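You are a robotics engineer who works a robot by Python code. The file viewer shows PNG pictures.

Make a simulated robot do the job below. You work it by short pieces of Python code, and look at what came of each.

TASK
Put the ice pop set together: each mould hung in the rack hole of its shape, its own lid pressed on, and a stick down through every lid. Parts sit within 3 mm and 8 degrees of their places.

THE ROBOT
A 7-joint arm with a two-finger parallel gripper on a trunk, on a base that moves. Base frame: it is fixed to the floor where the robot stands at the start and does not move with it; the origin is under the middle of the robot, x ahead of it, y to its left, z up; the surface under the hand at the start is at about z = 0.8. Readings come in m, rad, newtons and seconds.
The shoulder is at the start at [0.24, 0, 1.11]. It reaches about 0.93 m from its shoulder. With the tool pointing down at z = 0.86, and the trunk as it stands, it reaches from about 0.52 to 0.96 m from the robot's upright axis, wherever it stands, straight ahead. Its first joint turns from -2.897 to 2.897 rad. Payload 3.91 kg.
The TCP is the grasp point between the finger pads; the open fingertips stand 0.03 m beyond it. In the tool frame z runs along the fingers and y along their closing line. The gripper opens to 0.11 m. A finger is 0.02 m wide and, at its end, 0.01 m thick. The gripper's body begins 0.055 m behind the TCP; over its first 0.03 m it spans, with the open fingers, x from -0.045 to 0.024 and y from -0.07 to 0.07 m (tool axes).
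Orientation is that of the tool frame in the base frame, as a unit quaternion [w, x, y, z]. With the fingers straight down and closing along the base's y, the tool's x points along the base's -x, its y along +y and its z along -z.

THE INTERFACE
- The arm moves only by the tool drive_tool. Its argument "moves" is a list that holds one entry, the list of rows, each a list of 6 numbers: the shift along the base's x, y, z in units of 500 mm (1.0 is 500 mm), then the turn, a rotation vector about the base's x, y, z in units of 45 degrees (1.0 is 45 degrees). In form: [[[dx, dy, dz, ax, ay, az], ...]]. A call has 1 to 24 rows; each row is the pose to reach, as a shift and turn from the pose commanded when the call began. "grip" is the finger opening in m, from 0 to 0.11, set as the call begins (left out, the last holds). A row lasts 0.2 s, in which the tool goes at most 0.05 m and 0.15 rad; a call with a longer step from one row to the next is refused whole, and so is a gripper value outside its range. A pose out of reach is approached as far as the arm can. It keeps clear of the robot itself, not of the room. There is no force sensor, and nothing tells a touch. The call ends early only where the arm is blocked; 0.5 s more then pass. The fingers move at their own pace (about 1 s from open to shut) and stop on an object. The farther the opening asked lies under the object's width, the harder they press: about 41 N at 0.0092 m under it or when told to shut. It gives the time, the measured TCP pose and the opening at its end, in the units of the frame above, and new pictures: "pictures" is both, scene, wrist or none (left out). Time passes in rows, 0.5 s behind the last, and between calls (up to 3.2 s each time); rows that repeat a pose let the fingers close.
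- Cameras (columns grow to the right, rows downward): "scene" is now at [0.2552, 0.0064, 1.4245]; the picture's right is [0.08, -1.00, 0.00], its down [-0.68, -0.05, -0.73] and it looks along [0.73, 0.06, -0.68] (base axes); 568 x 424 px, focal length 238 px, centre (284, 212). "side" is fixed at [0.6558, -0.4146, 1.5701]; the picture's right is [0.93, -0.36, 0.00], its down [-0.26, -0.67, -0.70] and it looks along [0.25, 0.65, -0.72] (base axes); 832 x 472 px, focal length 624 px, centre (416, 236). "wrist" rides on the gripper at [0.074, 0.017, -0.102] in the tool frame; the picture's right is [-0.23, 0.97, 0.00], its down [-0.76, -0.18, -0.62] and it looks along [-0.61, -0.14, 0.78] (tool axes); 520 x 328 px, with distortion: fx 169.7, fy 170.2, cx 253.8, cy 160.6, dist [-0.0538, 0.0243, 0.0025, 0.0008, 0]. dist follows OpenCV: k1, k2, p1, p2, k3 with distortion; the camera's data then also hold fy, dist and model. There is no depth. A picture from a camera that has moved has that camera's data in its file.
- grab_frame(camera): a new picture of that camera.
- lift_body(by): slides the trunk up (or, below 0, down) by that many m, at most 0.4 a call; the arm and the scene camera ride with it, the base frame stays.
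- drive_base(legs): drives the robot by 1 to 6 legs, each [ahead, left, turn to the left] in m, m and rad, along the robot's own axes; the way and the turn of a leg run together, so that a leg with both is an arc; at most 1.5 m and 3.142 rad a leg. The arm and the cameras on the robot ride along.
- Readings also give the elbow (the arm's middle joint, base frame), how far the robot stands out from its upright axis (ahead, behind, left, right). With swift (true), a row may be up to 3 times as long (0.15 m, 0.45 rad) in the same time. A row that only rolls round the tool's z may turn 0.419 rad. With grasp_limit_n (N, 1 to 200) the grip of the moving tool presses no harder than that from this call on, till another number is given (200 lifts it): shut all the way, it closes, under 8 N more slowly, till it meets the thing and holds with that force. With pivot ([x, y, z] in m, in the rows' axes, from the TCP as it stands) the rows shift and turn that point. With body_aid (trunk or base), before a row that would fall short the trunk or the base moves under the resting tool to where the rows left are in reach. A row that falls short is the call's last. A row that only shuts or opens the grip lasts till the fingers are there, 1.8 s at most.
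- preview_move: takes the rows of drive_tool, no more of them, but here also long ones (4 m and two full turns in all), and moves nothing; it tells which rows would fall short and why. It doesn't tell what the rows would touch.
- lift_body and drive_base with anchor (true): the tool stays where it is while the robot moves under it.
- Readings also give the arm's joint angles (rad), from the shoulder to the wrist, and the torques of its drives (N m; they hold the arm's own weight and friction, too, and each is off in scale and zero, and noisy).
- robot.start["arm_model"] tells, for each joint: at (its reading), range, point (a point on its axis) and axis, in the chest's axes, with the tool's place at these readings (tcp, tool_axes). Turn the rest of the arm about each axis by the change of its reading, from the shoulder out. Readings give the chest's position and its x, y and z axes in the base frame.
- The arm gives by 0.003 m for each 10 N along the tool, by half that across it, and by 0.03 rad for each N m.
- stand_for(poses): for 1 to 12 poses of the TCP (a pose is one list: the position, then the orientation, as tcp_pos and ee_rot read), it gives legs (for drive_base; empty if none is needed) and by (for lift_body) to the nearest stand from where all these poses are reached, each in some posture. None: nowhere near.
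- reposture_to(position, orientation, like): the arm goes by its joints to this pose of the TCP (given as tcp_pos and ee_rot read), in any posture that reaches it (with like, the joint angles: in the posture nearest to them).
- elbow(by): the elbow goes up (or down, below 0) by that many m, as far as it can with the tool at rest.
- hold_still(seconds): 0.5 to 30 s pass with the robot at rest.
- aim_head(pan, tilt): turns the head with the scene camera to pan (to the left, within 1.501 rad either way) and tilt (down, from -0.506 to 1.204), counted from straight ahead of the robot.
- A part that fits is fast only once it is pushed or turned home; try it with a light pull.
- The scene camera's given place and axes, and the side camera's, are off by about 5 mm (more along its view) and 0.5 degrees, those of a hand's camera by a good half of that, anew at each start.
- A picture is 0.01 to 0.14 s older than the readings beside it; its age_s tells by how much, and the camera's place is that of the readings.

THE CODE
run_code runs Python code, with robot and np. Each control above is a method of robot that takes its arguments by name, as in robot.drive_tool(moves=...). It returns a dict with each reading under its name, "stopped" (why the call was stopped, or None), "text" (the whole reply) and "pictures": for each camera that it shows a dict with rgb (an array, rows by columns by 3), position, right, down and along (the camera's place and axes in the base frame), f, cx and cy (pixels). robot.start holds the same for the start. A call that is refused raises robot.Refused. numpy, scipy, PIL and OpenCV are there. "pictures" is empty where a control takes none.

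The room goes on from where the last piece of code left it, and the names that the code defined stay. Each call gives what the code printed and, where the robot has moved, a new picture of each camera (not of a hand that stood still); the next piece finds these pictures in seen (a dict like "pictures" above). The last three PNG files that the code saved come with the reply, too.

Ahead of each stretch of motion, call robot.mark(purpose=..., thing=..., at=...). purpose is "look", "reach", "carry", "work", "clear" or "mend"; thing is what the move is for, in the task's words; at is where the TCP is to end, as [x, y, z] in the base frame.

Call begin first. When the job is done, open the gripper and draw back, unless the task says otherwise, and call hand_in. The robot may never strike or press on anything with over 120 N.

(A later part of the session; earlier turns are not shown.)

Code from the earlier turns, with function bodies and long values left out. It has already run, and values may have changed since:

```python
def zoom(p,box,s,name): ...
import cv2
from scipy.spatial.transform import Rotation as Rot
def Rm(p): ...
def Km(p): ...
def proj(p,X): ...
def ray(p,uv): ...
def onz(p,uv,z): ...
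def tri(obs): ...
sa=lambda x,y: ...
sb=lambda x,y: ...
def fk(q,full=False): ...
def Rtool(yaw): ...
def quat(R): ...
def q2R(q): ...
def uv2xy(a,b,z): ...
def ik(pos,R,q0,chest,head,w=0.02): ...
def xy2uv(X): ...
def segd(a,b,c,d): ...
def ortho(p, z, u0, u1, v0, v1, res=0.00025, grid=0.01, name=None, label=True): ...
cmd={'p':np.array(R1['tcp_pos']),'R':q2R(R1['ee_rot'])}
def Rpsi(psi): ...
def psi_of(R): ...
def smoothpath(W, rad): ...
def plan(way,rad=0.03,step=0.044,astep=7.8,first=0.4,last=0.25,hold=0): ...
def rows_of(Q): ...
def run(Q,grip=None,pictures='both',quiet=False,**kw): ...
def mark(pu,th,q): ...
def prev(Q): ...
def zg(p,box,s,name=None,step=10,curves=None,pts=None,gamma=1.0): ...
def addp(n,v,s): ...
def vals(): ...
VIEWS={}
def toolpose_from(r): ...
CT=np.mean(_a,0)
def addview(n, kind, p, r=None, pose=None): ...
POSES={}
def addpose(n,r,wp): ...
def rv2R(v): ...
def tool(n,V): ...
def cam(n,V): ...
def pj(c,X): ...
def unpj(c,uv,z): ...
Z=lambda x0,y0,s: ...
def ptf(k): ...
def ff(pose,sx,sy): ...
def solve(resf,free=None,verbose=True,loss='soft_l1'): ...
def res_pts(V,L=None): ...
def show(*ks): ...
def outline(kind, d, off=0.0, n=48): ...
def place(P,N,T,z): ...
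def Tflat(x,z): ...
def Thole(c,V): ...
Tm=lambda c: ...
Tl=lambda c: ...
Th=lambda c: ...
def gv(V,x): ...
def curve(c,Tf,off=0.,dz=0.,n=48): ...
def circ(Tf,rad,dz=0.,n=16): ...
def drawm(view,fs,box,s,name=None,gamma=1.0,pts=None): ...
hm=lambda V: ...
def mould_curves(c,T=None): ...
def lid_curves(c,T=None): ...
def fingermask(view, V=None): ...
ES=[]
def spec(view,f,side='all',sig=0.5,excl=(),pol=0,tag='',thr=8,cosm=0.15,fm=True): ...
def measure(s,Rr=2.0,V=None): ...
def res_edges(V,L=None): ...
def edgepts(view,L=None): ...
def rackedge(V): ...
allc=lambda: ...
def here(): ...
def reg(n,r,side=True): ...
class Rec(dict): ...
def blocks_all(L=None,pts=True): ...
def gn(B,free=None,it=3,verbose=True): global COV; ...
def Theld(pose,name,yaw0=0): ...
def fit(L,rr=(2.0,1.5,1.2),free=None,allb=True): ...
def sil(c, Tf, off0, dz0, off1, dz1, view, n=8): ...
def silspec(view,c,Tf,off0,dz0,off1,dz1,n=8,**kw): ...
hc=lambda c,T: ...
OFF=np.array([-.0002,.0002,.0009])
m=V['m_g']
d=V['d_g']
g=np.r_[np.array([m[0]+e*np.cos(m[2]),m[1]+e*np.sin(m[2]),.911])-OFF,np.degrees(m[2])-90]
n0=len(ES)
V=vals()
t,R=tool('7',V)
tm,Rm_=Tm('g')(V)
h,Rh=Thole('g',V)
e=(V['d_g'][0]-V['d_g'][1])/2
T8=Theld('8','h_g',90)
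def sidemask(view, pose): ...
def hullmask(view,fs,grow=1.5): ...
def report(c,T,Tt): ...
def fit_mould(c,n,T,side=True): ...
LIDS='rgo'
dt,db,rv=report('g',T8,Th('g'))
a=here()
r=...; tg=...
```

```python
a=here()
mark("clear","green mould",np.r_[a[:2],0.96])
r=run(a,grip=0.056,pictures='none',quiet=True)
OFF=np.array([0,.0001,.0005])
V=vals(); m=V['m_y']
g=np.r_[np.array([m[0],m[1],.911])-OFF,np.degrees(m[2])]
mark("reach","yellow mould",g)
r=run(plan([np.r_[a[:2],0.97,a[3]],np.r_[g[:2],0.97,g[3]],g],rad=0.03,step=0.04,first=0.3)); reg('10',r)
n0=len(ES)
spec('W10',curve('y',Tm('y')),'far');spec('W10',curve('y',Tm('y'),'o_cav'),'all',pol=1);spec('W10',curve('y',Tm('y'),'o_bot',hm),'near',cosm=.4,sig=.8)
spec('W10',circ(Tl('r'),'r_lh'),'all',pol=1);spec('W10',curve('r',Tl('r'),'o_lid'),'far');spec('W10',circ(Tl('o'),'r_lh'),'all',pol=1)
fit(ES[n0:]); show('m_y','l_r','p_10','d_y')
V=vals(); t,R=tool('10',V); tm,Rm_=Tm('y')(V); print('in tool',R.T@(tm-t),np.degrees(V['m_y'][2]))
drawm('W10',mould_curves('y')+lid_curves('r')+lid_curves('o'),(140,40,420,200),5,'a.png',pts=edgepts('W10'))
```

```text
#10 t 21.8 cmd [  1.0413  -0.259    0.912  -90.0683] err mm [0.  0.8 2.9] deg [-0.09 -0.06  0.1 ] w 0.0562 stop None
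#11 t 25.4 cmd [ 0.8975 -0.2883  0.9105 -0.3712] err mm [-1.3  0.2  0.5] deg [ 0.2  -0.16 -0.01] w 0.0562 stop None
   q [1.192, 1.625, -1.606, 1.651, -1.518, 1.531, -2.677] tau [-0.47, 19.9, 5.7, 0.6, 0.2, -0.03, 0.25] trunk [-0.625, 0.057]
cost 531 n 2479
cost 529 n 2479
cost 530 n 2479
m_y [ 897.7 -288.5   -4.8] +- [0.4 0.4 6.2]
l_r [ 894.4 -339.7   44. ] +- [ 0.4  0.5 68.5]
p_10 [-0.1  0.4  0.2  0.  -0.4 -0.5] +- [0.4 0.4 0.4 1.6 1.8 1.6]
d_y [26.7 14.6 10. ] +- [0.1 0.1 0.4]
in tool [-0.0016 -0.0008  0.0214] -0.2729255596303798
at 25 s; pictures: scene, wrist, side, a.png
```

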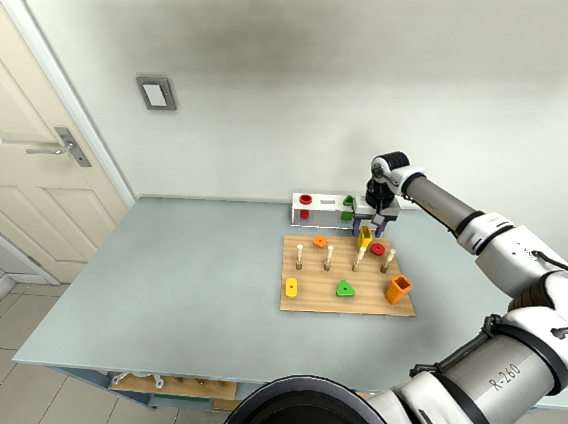

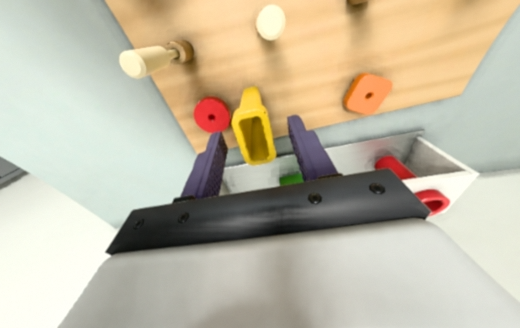

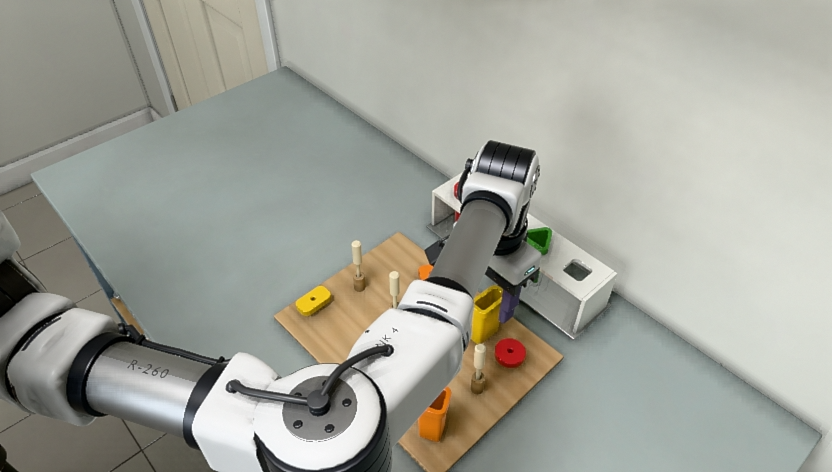

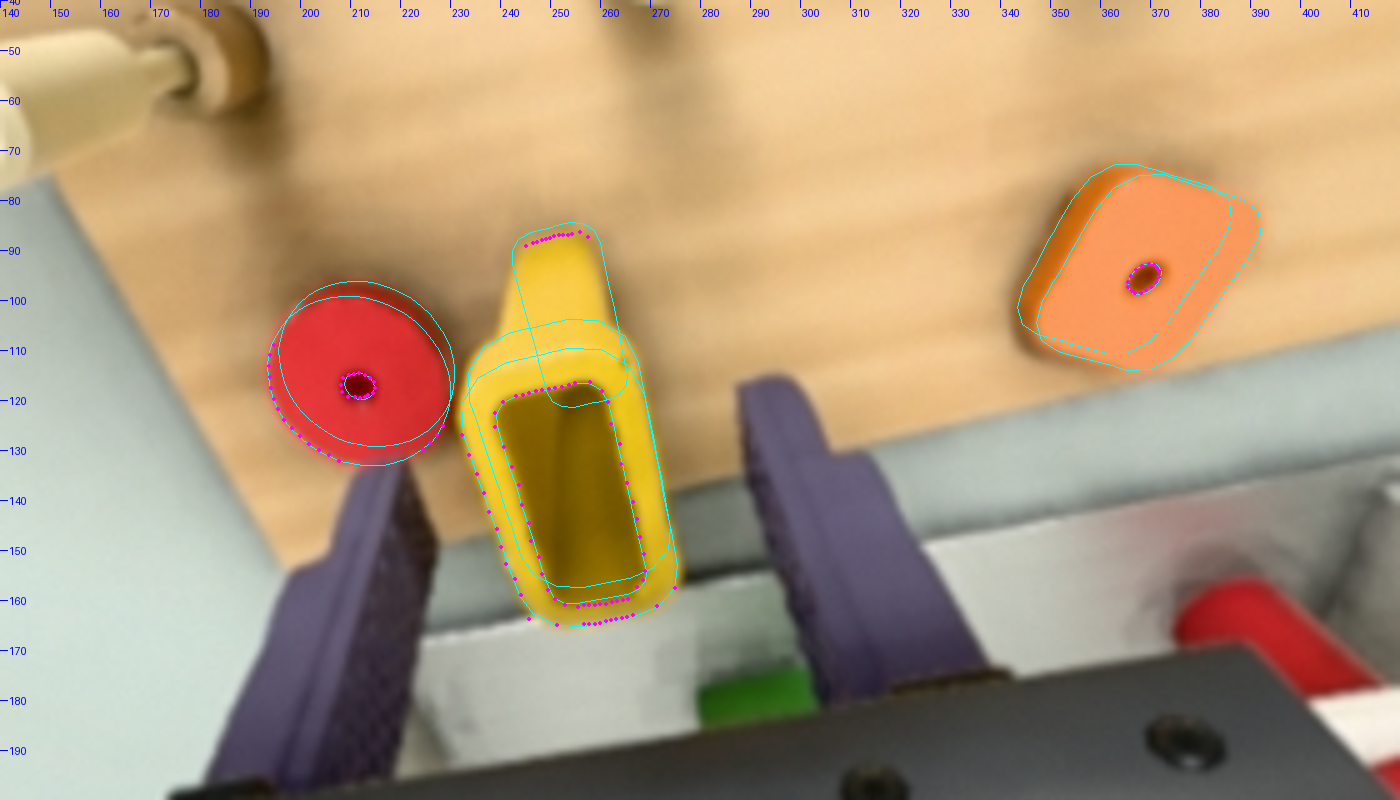

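```python
r=run(here(),grip=0.0,pictures='none')
assert 0.025<r['gripper_width']<0.032
V=vals(); h,Rh=Thole('y',V)
tg=np.r_[h[0]+.0002,h[1]+.0014,0.997,-90]
mark("carry","yellow mould",np.r_[tg[:2],0.915])
a=here()
r=run(plan([np.r_[a[:2],1.025,a[3]],np.r_[tg[:2],1.025,-90],tg],rad=[0.03,0.02],step=0.04,first=0.3)); reg('11',r)
addp('h_y',[-.0016,0,.0214,0,0,0],[.001,.001,.0015,.02,.02,.03]); T11=Theld('11','h_y',180)
fit_mould('y','11',T11); show('h_y','p_11','rack','zr','d_y')
dt,db,rv=report('y',T11,Th('y'))
```

```text
#12 t 27.4 cmd [ 0.8975 -0.2883  0.9105 -0.3712] err mm [-0.5  0.2  0.6] deg [ 0.2  -0.16 -0.01] w 0.0278 stop None
   q [1.192, 1.625, -1.606, 1.651, -1.518, 1.529, -2.679] tau [-0.3, 20.02, 5.8, 0.23, 0.25, -0.03, 0.2] trunk [-0.625, 0.057]
#13 t 31.3 cmd [  1.037   -0.1823   0.997  -90.    ] err mm [-1.2  1.7  0.4] deg [-0.06 -0.32 -0.06] w 0.0278 stop None
   q [0.672, 1.782, -1.648, 1.068, -1.353, 1.602, -1.176] tau [-1.0, 24.44, 4.62, -1.36, 0.31, 0.02, 0.17] trunk [-0.625, 0.057]
cost 589 n 2650
cost 575 n 2647
cost 568 n 2647
h_y [-1.3 -0.1 20.8 -0.8  1.2 -0.6] +- [ 0.4  0.2  0.7  5.2  3.8 11.5]
p_11 [ 0.5 -0.3  0.   0.  -1.2  0.2] +- [0.4 0.4 0.4 1.8 1.6 1.6]
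rack [1036.8 -221.2    1.8] +- [0.3 0.4 1.8]
zr [882.] +- [0.8]
d_y [26.8 14.6 10. ] +- [0.1 0.1 0.3]
top-target [-0.47  1.37 94.66] bottom-target [-0.04  1.34 10.47] rot [-0.02 -0.29 -0.11]
at 31 s; pictures: scene, wrist, side, a.png, b.png
```

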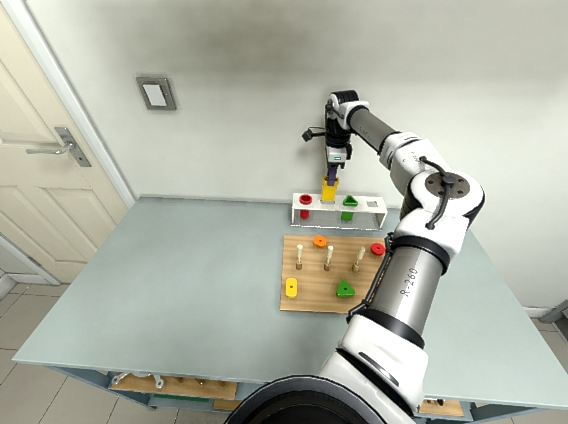

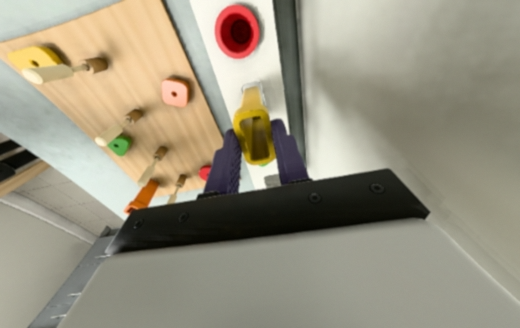

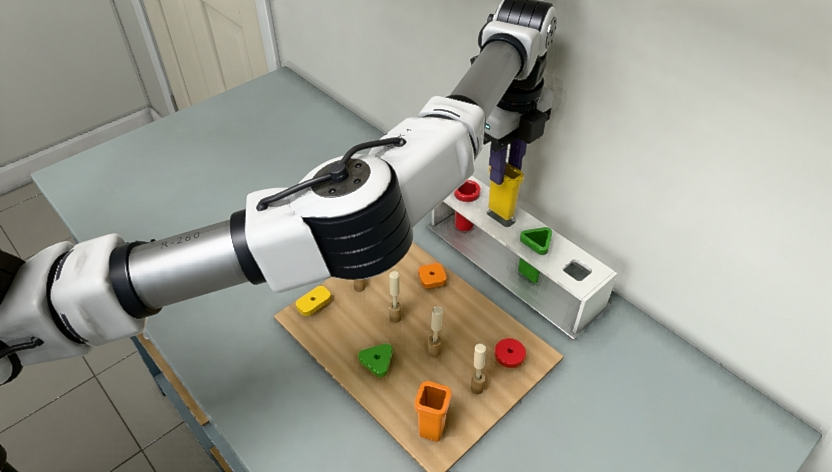

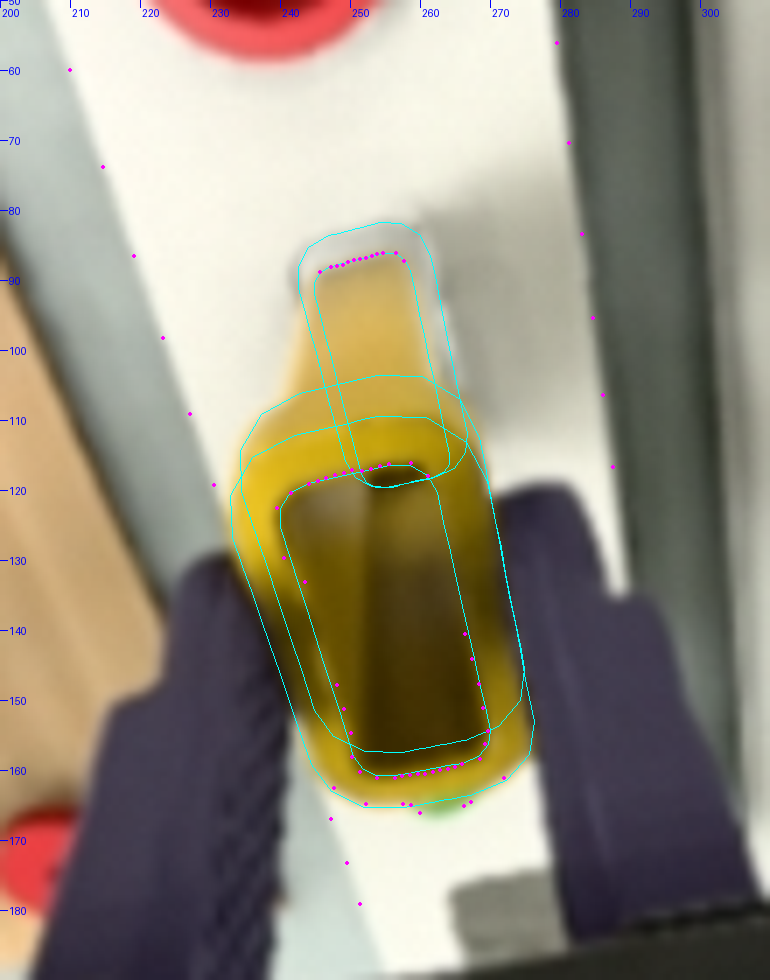

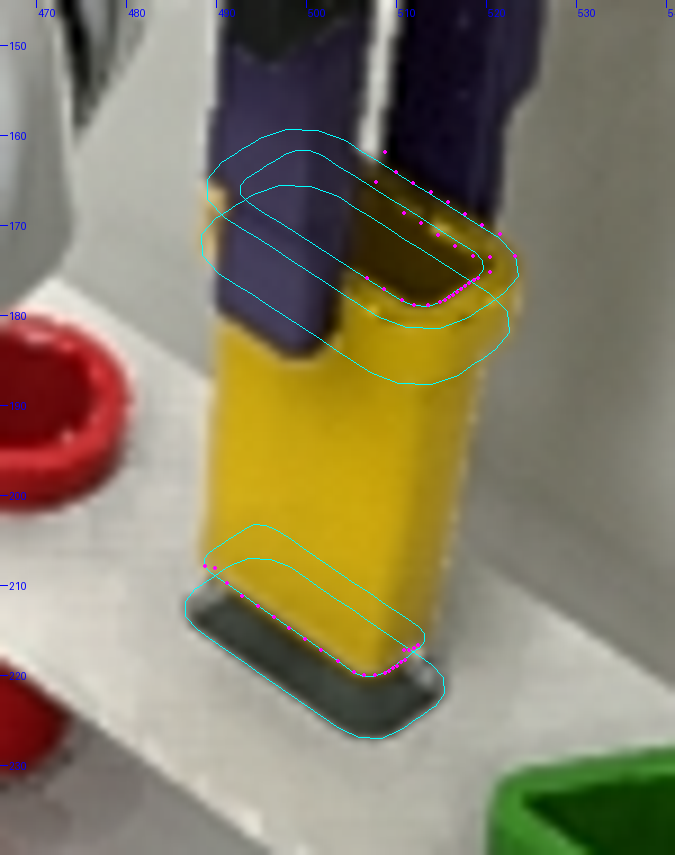

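```python
def now():
    r=robot.grab_frame(camera='wrist'); 
    if 'tcp_pos' in r: print('now t',r.get('clock'),(xy2uv(np.array(r['tcp_pos'])-cmd['p'])*1000).round(1))
    else: print(r.keys(), (xy2uv(r['pictures']['wrist']['position']-cmd['p']-cmd['R']@CT)*1000).round(1))
    return r
now()
a=here()
tg=np.r_[a[0]+.0003,a[1]-.0009,a[2]-(dt[2]-.0123)-.0008,-90]
mark("carry","yellow mould",tg)
r=run(plan([np.r_[tg[:2],0.99,tg[3]],tg],rad=0.002,step=0.022,first=0.4,last=0.2)); reg('12',r)
T12=Theld('12','h_y',180); drawm('S12',hc('y',T12),(465,175,545,265),9,'a.png');drawm('W12',hc('y',T12),(200,70,310,190),7,'b.png')
```

```text
dict_keys(['stopped', 'text', 'taken', 'pictures']) [0.2 1.2 0.4]
#14 t 32.8 cmd [  1.0373  -0.1832   0.9138 -90.    ] err mm [-0.9  0.2  0.8] deg [-0.12 -0.22  0.03] w 0.0278 stop None
   q [0.682, 1.674, -1.71, 1.103, -1.419, 1.491, -1.161] tau [0.28, 23.53, 4.27, -0.17, 0.23, -0.07, 0.18] trunk [-0.625, 0.057]
at 33 s; pictures: scene, wrist, side, a.png, b.png
```

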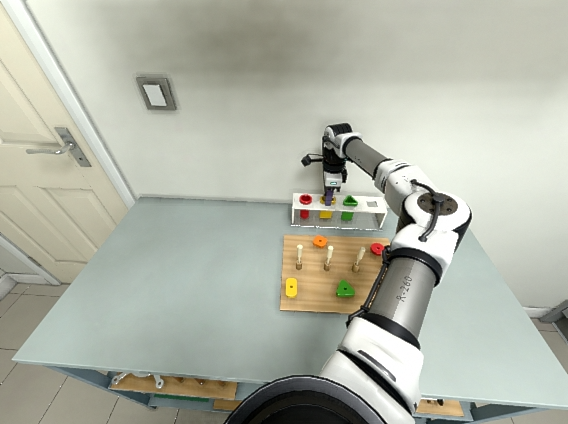

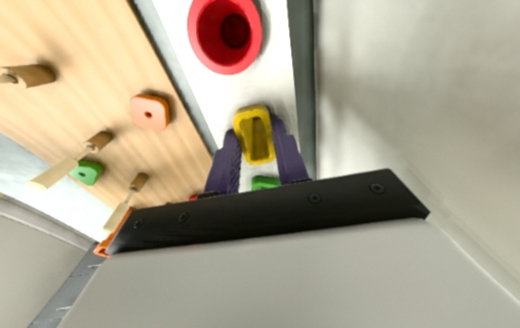

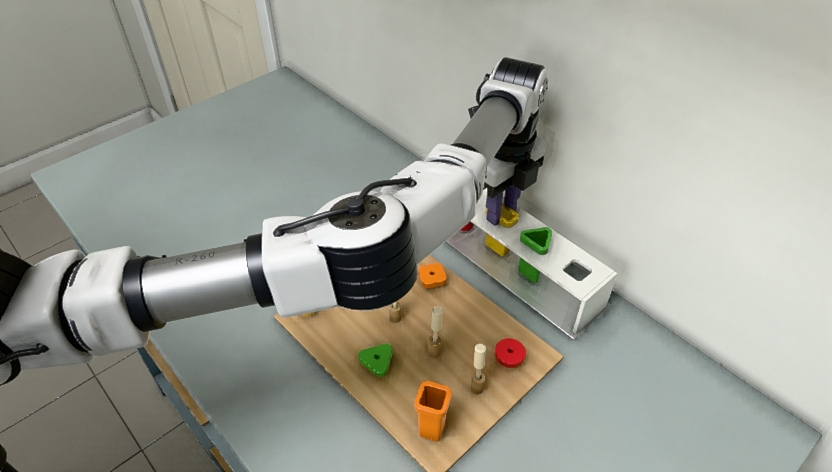

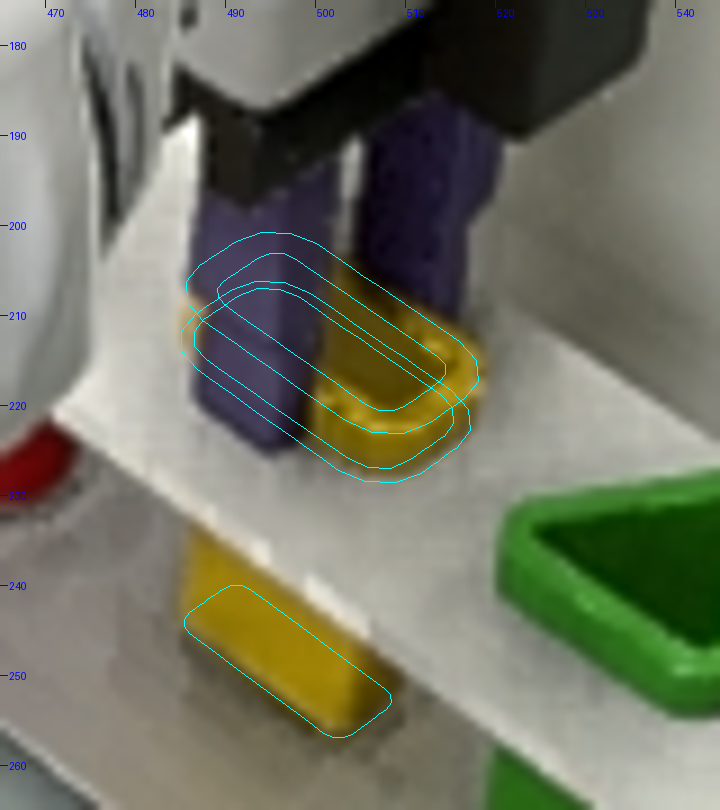

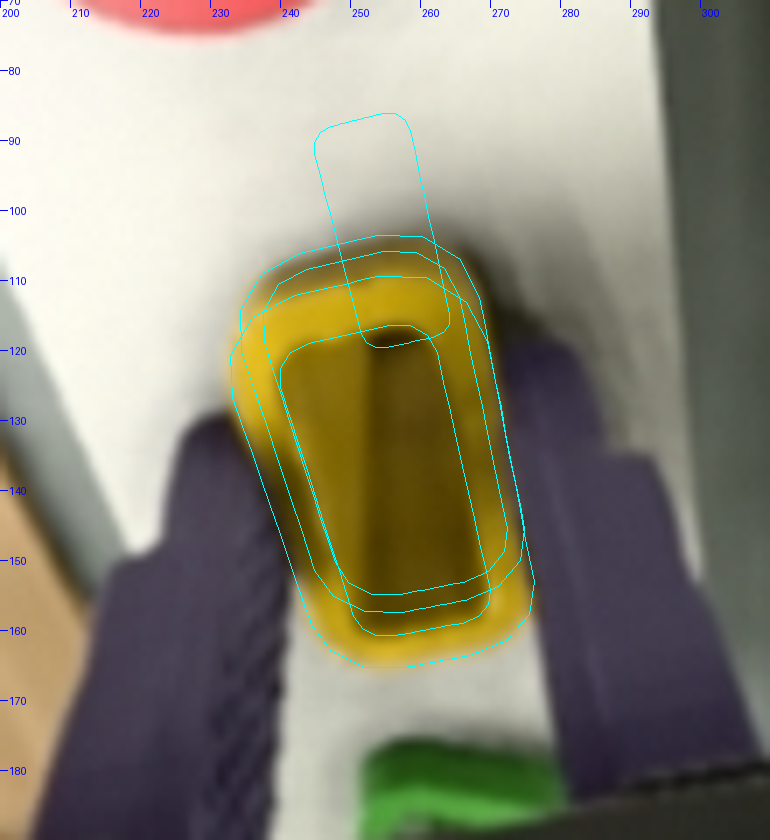

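```python
a=here()
mark("clear","yellow mould",np.r_[a[:2],0.96])
r=run(a,grip=0.056,pictures='none',quiet=True)
OFF=np.array([-.0004,.0002,.0005])
V=vals(); m=V['m_o']
g=np.r_[np.array([m[0],m[1],.911])-OFF,np.degrees(m[2])-90]
mark("reach","orange mould",g)
r=run(plan([np.r_[a[:2],0.98,a[3]],np.r_[g[:2],0.98,g[3]],g],rad=0.04,step=0.044,first=0.3)); reg('13',r)
n0=len(ES)
spec('W13',curve('o',Tm('o')),'far');spec('W13',curve('o',Tm('o'),'o_cav'),'all',pol=1);spec('W13',curve('o',Tm('o'),'o_bot',hm),'near',cosm=.4,sig=.8)
spec('W13',circ(Tl('r'),'r_lh'),'all',pol=1,thr=15);spec('W13',circ(Tl('g'),'r_lh'),'all',pol=1);spec('W13',curve('g',Tl('g'),'o_lid'),'far')
fit(ES[n0:]); show('m_o','l_g','p_13','d_o')
V=vals(); t,R=tool('13',V); tm,Rm_=Tm('o')(V); io=R.T@(tm-t); print('in tool',io,np.degrees(V['m_o'][2]))
drawm('W13',mould_curves('o')+lid_curves('r')+lid_curves('g'),(140,0,460,200),4,'a.png',pts=edgepts('W13'))
```

```text
#15 t 33.6 cmd [  1.0373  -0.1832   0.9138 -90.    ] err mm [ 0.1 -0.  -0.6] deg [-0.12 -0.22 -0.06] w 0.056 stop None
#16 t 36.8 cmd [  0.7369  -0.3471   0.9105 -59.9914] err mm [0.4 0.2 0.9] deg [-0.14 -0.34 -0.02] w 0.056 stop None
   q [1.674, 1.679, -1.616, 2.079, -1.501, 1.473, -1.696] tau [-0.03, 16.84, 5.43, -0.28, 0.29, 0.01, 0.18] trunk [-0.625, 0.057]
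cost 617 n 2744
cost 618 n 2745
cost 618 n 2745
m_o [ 737.  -346.7  523.7] +- [0.4 0.4 7.7]
l_g [ 748.5 -221.3  114.1] +- [ 0.4  0.4 10.6]
p_13 [-0.9 -0.2  0.3 -0.7  0.1  0.1] +- [0.4 0.4 0.4 1.8 1.6 1.7]
d_o [19.5  9.6] +- [0.1 0.3]
in tool [0.     0.0005 0.0219] 30.004982550022167
at 37 s; pictures: scene, wrist, side, a.png
```

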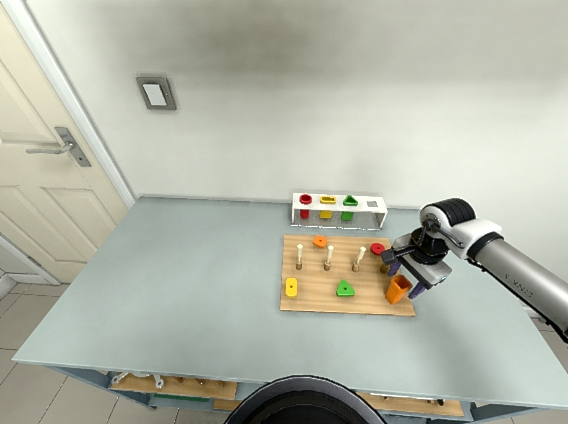

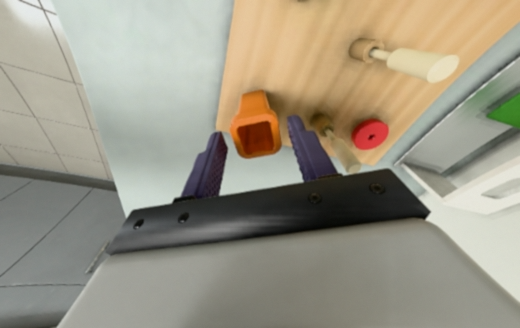

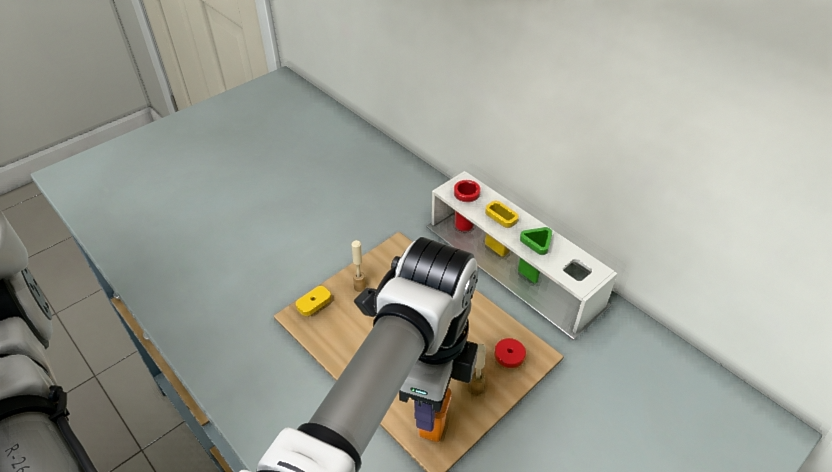

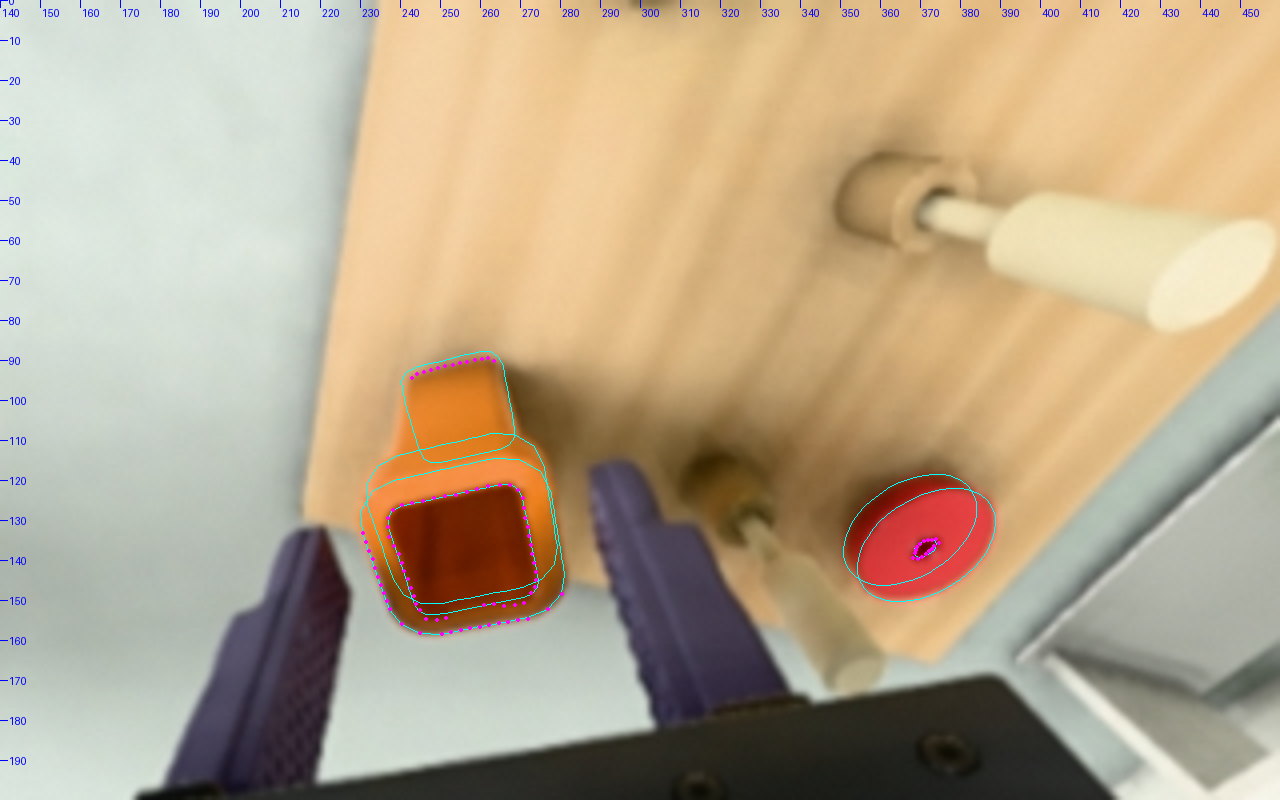

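```python
r=run(here(),grip=0.0,pictures='none')
assert 0.034<r['gripper_width']<0.041
V=vals(); h,Rh=Thole('o',V)
tg=np.r_[h[0]+.0002,h[1]-.0002,0.997,-90]
mark("carry","orange mould",np.r_[tg[:2],0.915])
a=here()
r=run(plan([np.r_[a[:2],1.035,a[3]],np.r_[tg[:2],1.025,-90],tg],rad=[0.035,0.02],step=0.044,first=0.3)); reg('14',r)
addp('h_o',[0,0,.0218,0,0,0],[.001,.001,.0015,.02,.02,.03]); T14=Theld('14','h_o',90)
LIDS='r'
fit_mould('o','14',T14); show('h_o','p_14','rack','zr','d_o')
dt,db,rv=report('o',T14,Th('o'))
a=here()
if np.abs(dt[:2]).max()<.002 and np.abs(db[:2]).max()<.0025 and abs(rv[2])<3:
    tg=np.r_[a[:2]-dt[:2]*.7,a[2]-(dt[2]-.0123)-.0008,a[3]-rv[2]*.7]
    mark("carry","orange mould",tg)
    r=run(plan([np.r_[tg[:2],0.99,tg[3]],tg],rad=0.002,step=0.022,first=0.4,last=0.2)); reg('15',r)
    T15=Theld('15','h_o',90); drawm('S15',hc('o',T15),(540,230,620,320),9,'c.png')
```

```text
#17 t 38.7 cmd [  0.7369  -0.3471   0.9105 -59.9914] err mm [0.3 0.  1. ] deg [-0.14 -0.34 -0.02] w 0.038 stop None
   q [1.674, 1.679, -1.616, 2.079, -1.501, 1.473, -1.696] tau [-0.42, 16.04, 5.2, 0.07, 0.25, -0.05, 0.16] trunk [-0.625, 0.057]
#18 t 41.8 cmd [  1.0373  -0.3337   0.997  -90.    ] err mm [-0.5  1.3 -0.1] deg [-0.06 -0.32  0.03] w 0.038 stop None
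   q [0.749, 1.752, -1.658, 0.784, -1.382, 1.632, -1.538] tau [-0.9, 26.23, 3.46, -1.02, 0.29, 0.01, 0.17] trunk [-0.625, 0.057]
cost 659 n 2893
cost 651 n 2887
cost 646 n 2886
h_o [ 0.3 -0.6 21.3 -8.9  5.9 -9.3] +- [ 0.4  0.2  0.7  5.6  3.  11.8]
p_14 [ 0.1 -0.  -0.1 -0.1 -0.8  0.2] +- [0.4 0.4 0.4 1.8 1.8 1.8]
rack [1036.8 -221.     2.5] +- [0.3 0.4 1.6]
zr [882.] +- [0.7]
d_o [19.5  9.6] +- [0.1 0.3]
top-target [-0.71  1.41 93.55] bottom-target [0.37 1.95 9.59] rot [ 0.37 -0.74  0.5 ]
#19 t 43.4 cmd [  1.0378  -0.3347   0.9149 -90.3473] err mm [-0.7  1.5  1.1] deg [-0.03 -0.16 -0.04] w 0.038 stop None
   q [0.766, 1.646, -1.702, 0.826, -1.428, 1.522, -1.511] tau [0.05, 26.33, 3.48, -0.14, 0.2, -0.03, 0.24] trunk [-0.625, 0.057]
at 43 s; pictures: scene, wrist, side, a.png, b.png, c.png
```

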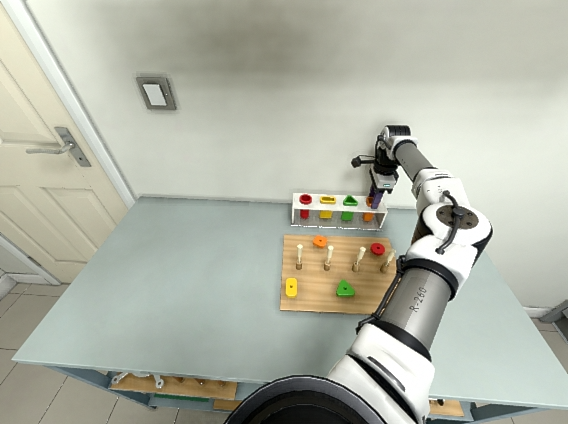

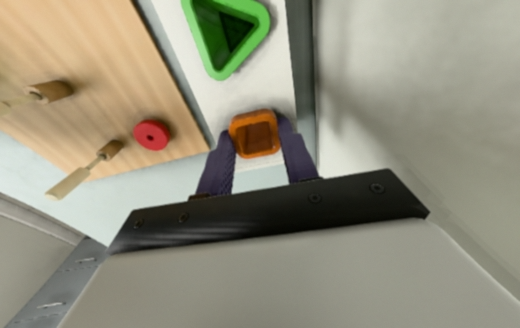

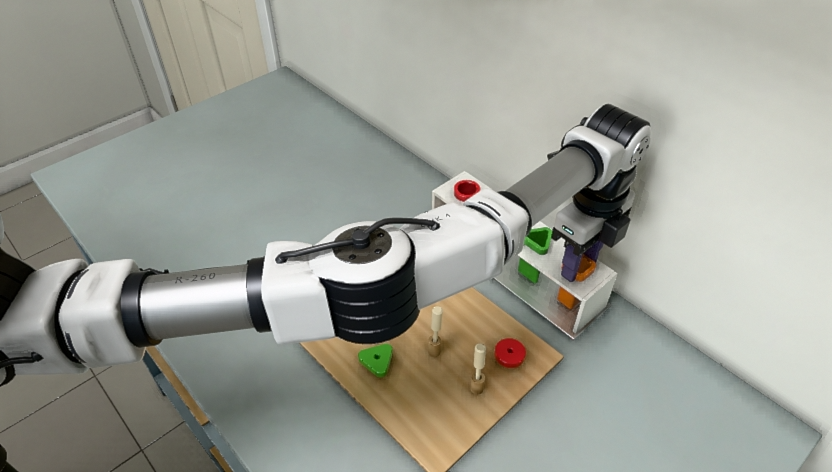

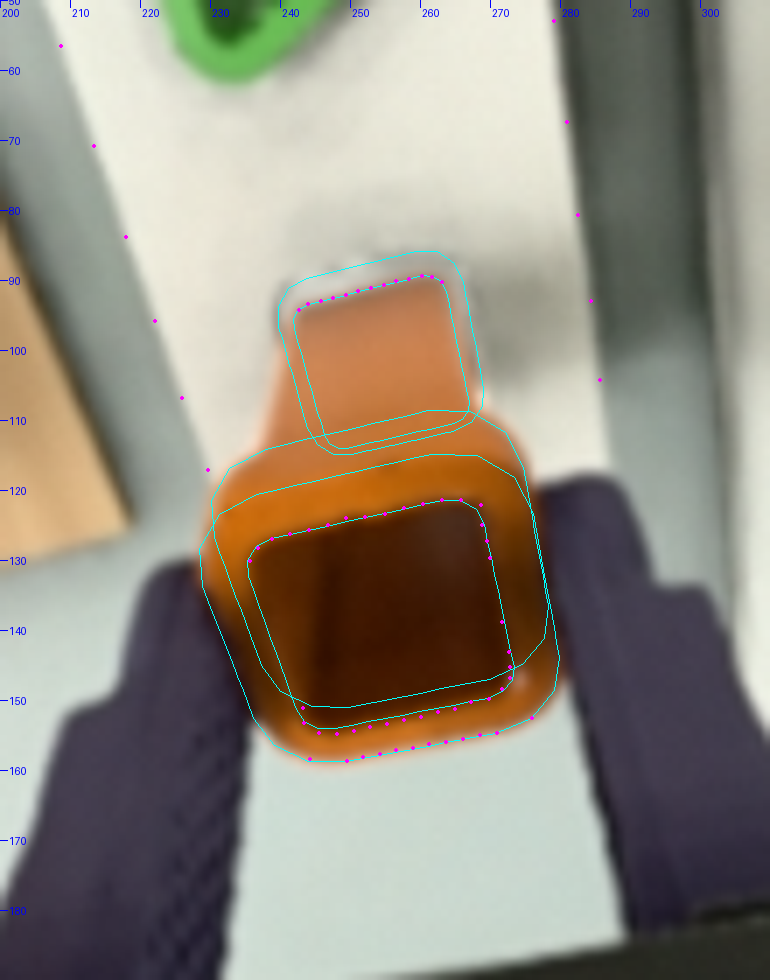

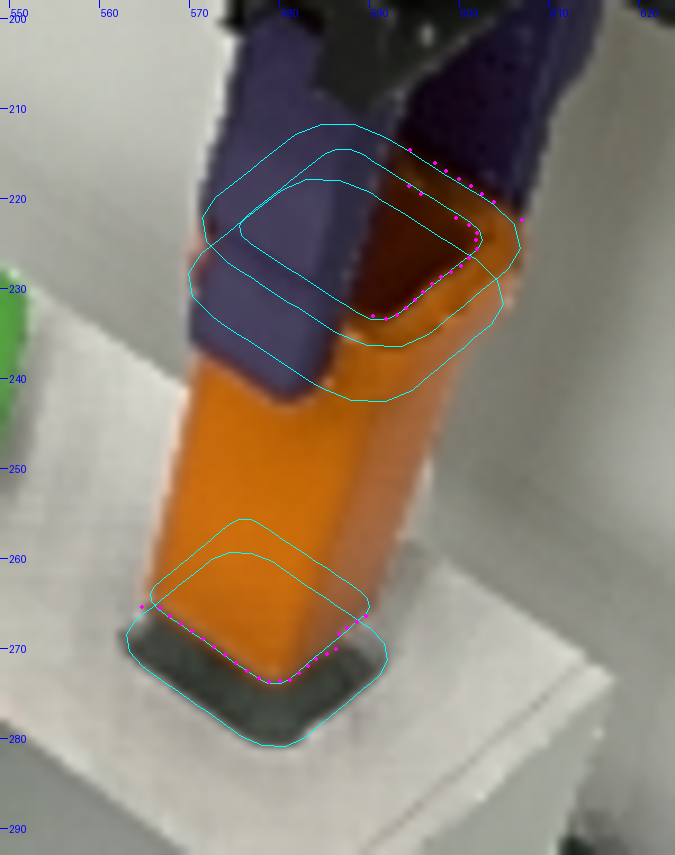

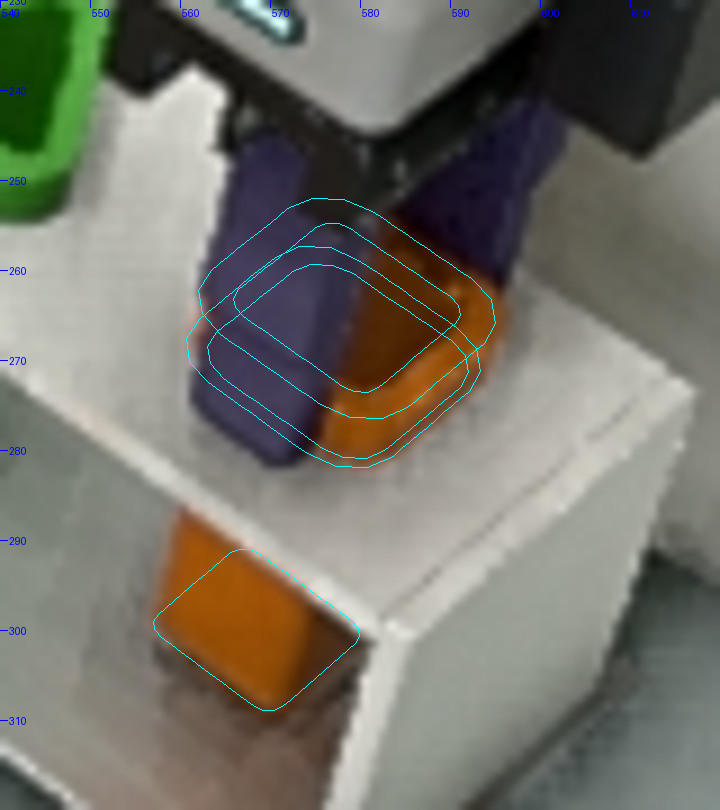

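```python
V=vals(); c=cam('W14',V); t,R=tool('14',V)
for px in [(388,168.5),(431,213),(133,210),(107,252)]:
    X=unpj(c,[px],0.5)[0]; C=R.T@(c[0]-t); d=R.T@(X-c[0]); print(px,C+d*(0.024-C[0])/d[0])
# sticks: top (u,v), tilt
addp('sk',[.007,.04,.003,.1],[.002,.01,.001,.01])
for i in range(1,5): addp('s%d'%i,np.r_[V['x_st%d'%i],0,0],[.005,.005,.03,.03])
def Ts(i):
    def f(V): x=V['s%d'%i]; return np.r_[x[:2],V['zs'][0]],rv2R([x[2],x[3],0])
    return f
rh=lambda V:V['sk'][0]; lh=lambda V:V['sk'][1]; rs=lambda V:V['sk'][2]; ls=lambda V:V['sk'][3]
def stick_curves(T): return [circ(T,rh,0,24),circ(T,rh,lh,24),circ(T,rs,lh,24),circ(T,rs,lambda V:lh(V)+.025,24),circ(T,rs,ls,24)]
SC=lambda:sum([stick_curves(Ts(i)) for i in range(1,5)],[])
drawm('W13',SC()+lid_curves('r'),(300,25,470,180),8,'a.png')
drawm('W7',SC()+lid_curves('g'),(60,15,210,200),7,'b.png')
drawm('W9',SC()+lid_curves('g')+lid_curves('o'),(0,0,200,240),6,'c.png')
```

```text
(388, 168.5) [ 0.024   0.0528 -0.0559]
(431, 213) [ 0.024   0.053  -0.0741]
(133, 210) [ 0.024  -0.0518 -0.0559]
(107, 252) [ 0.024  -0.0514 -0.0738]
at 43 s; pictures: a.png, b.png, c.png
```

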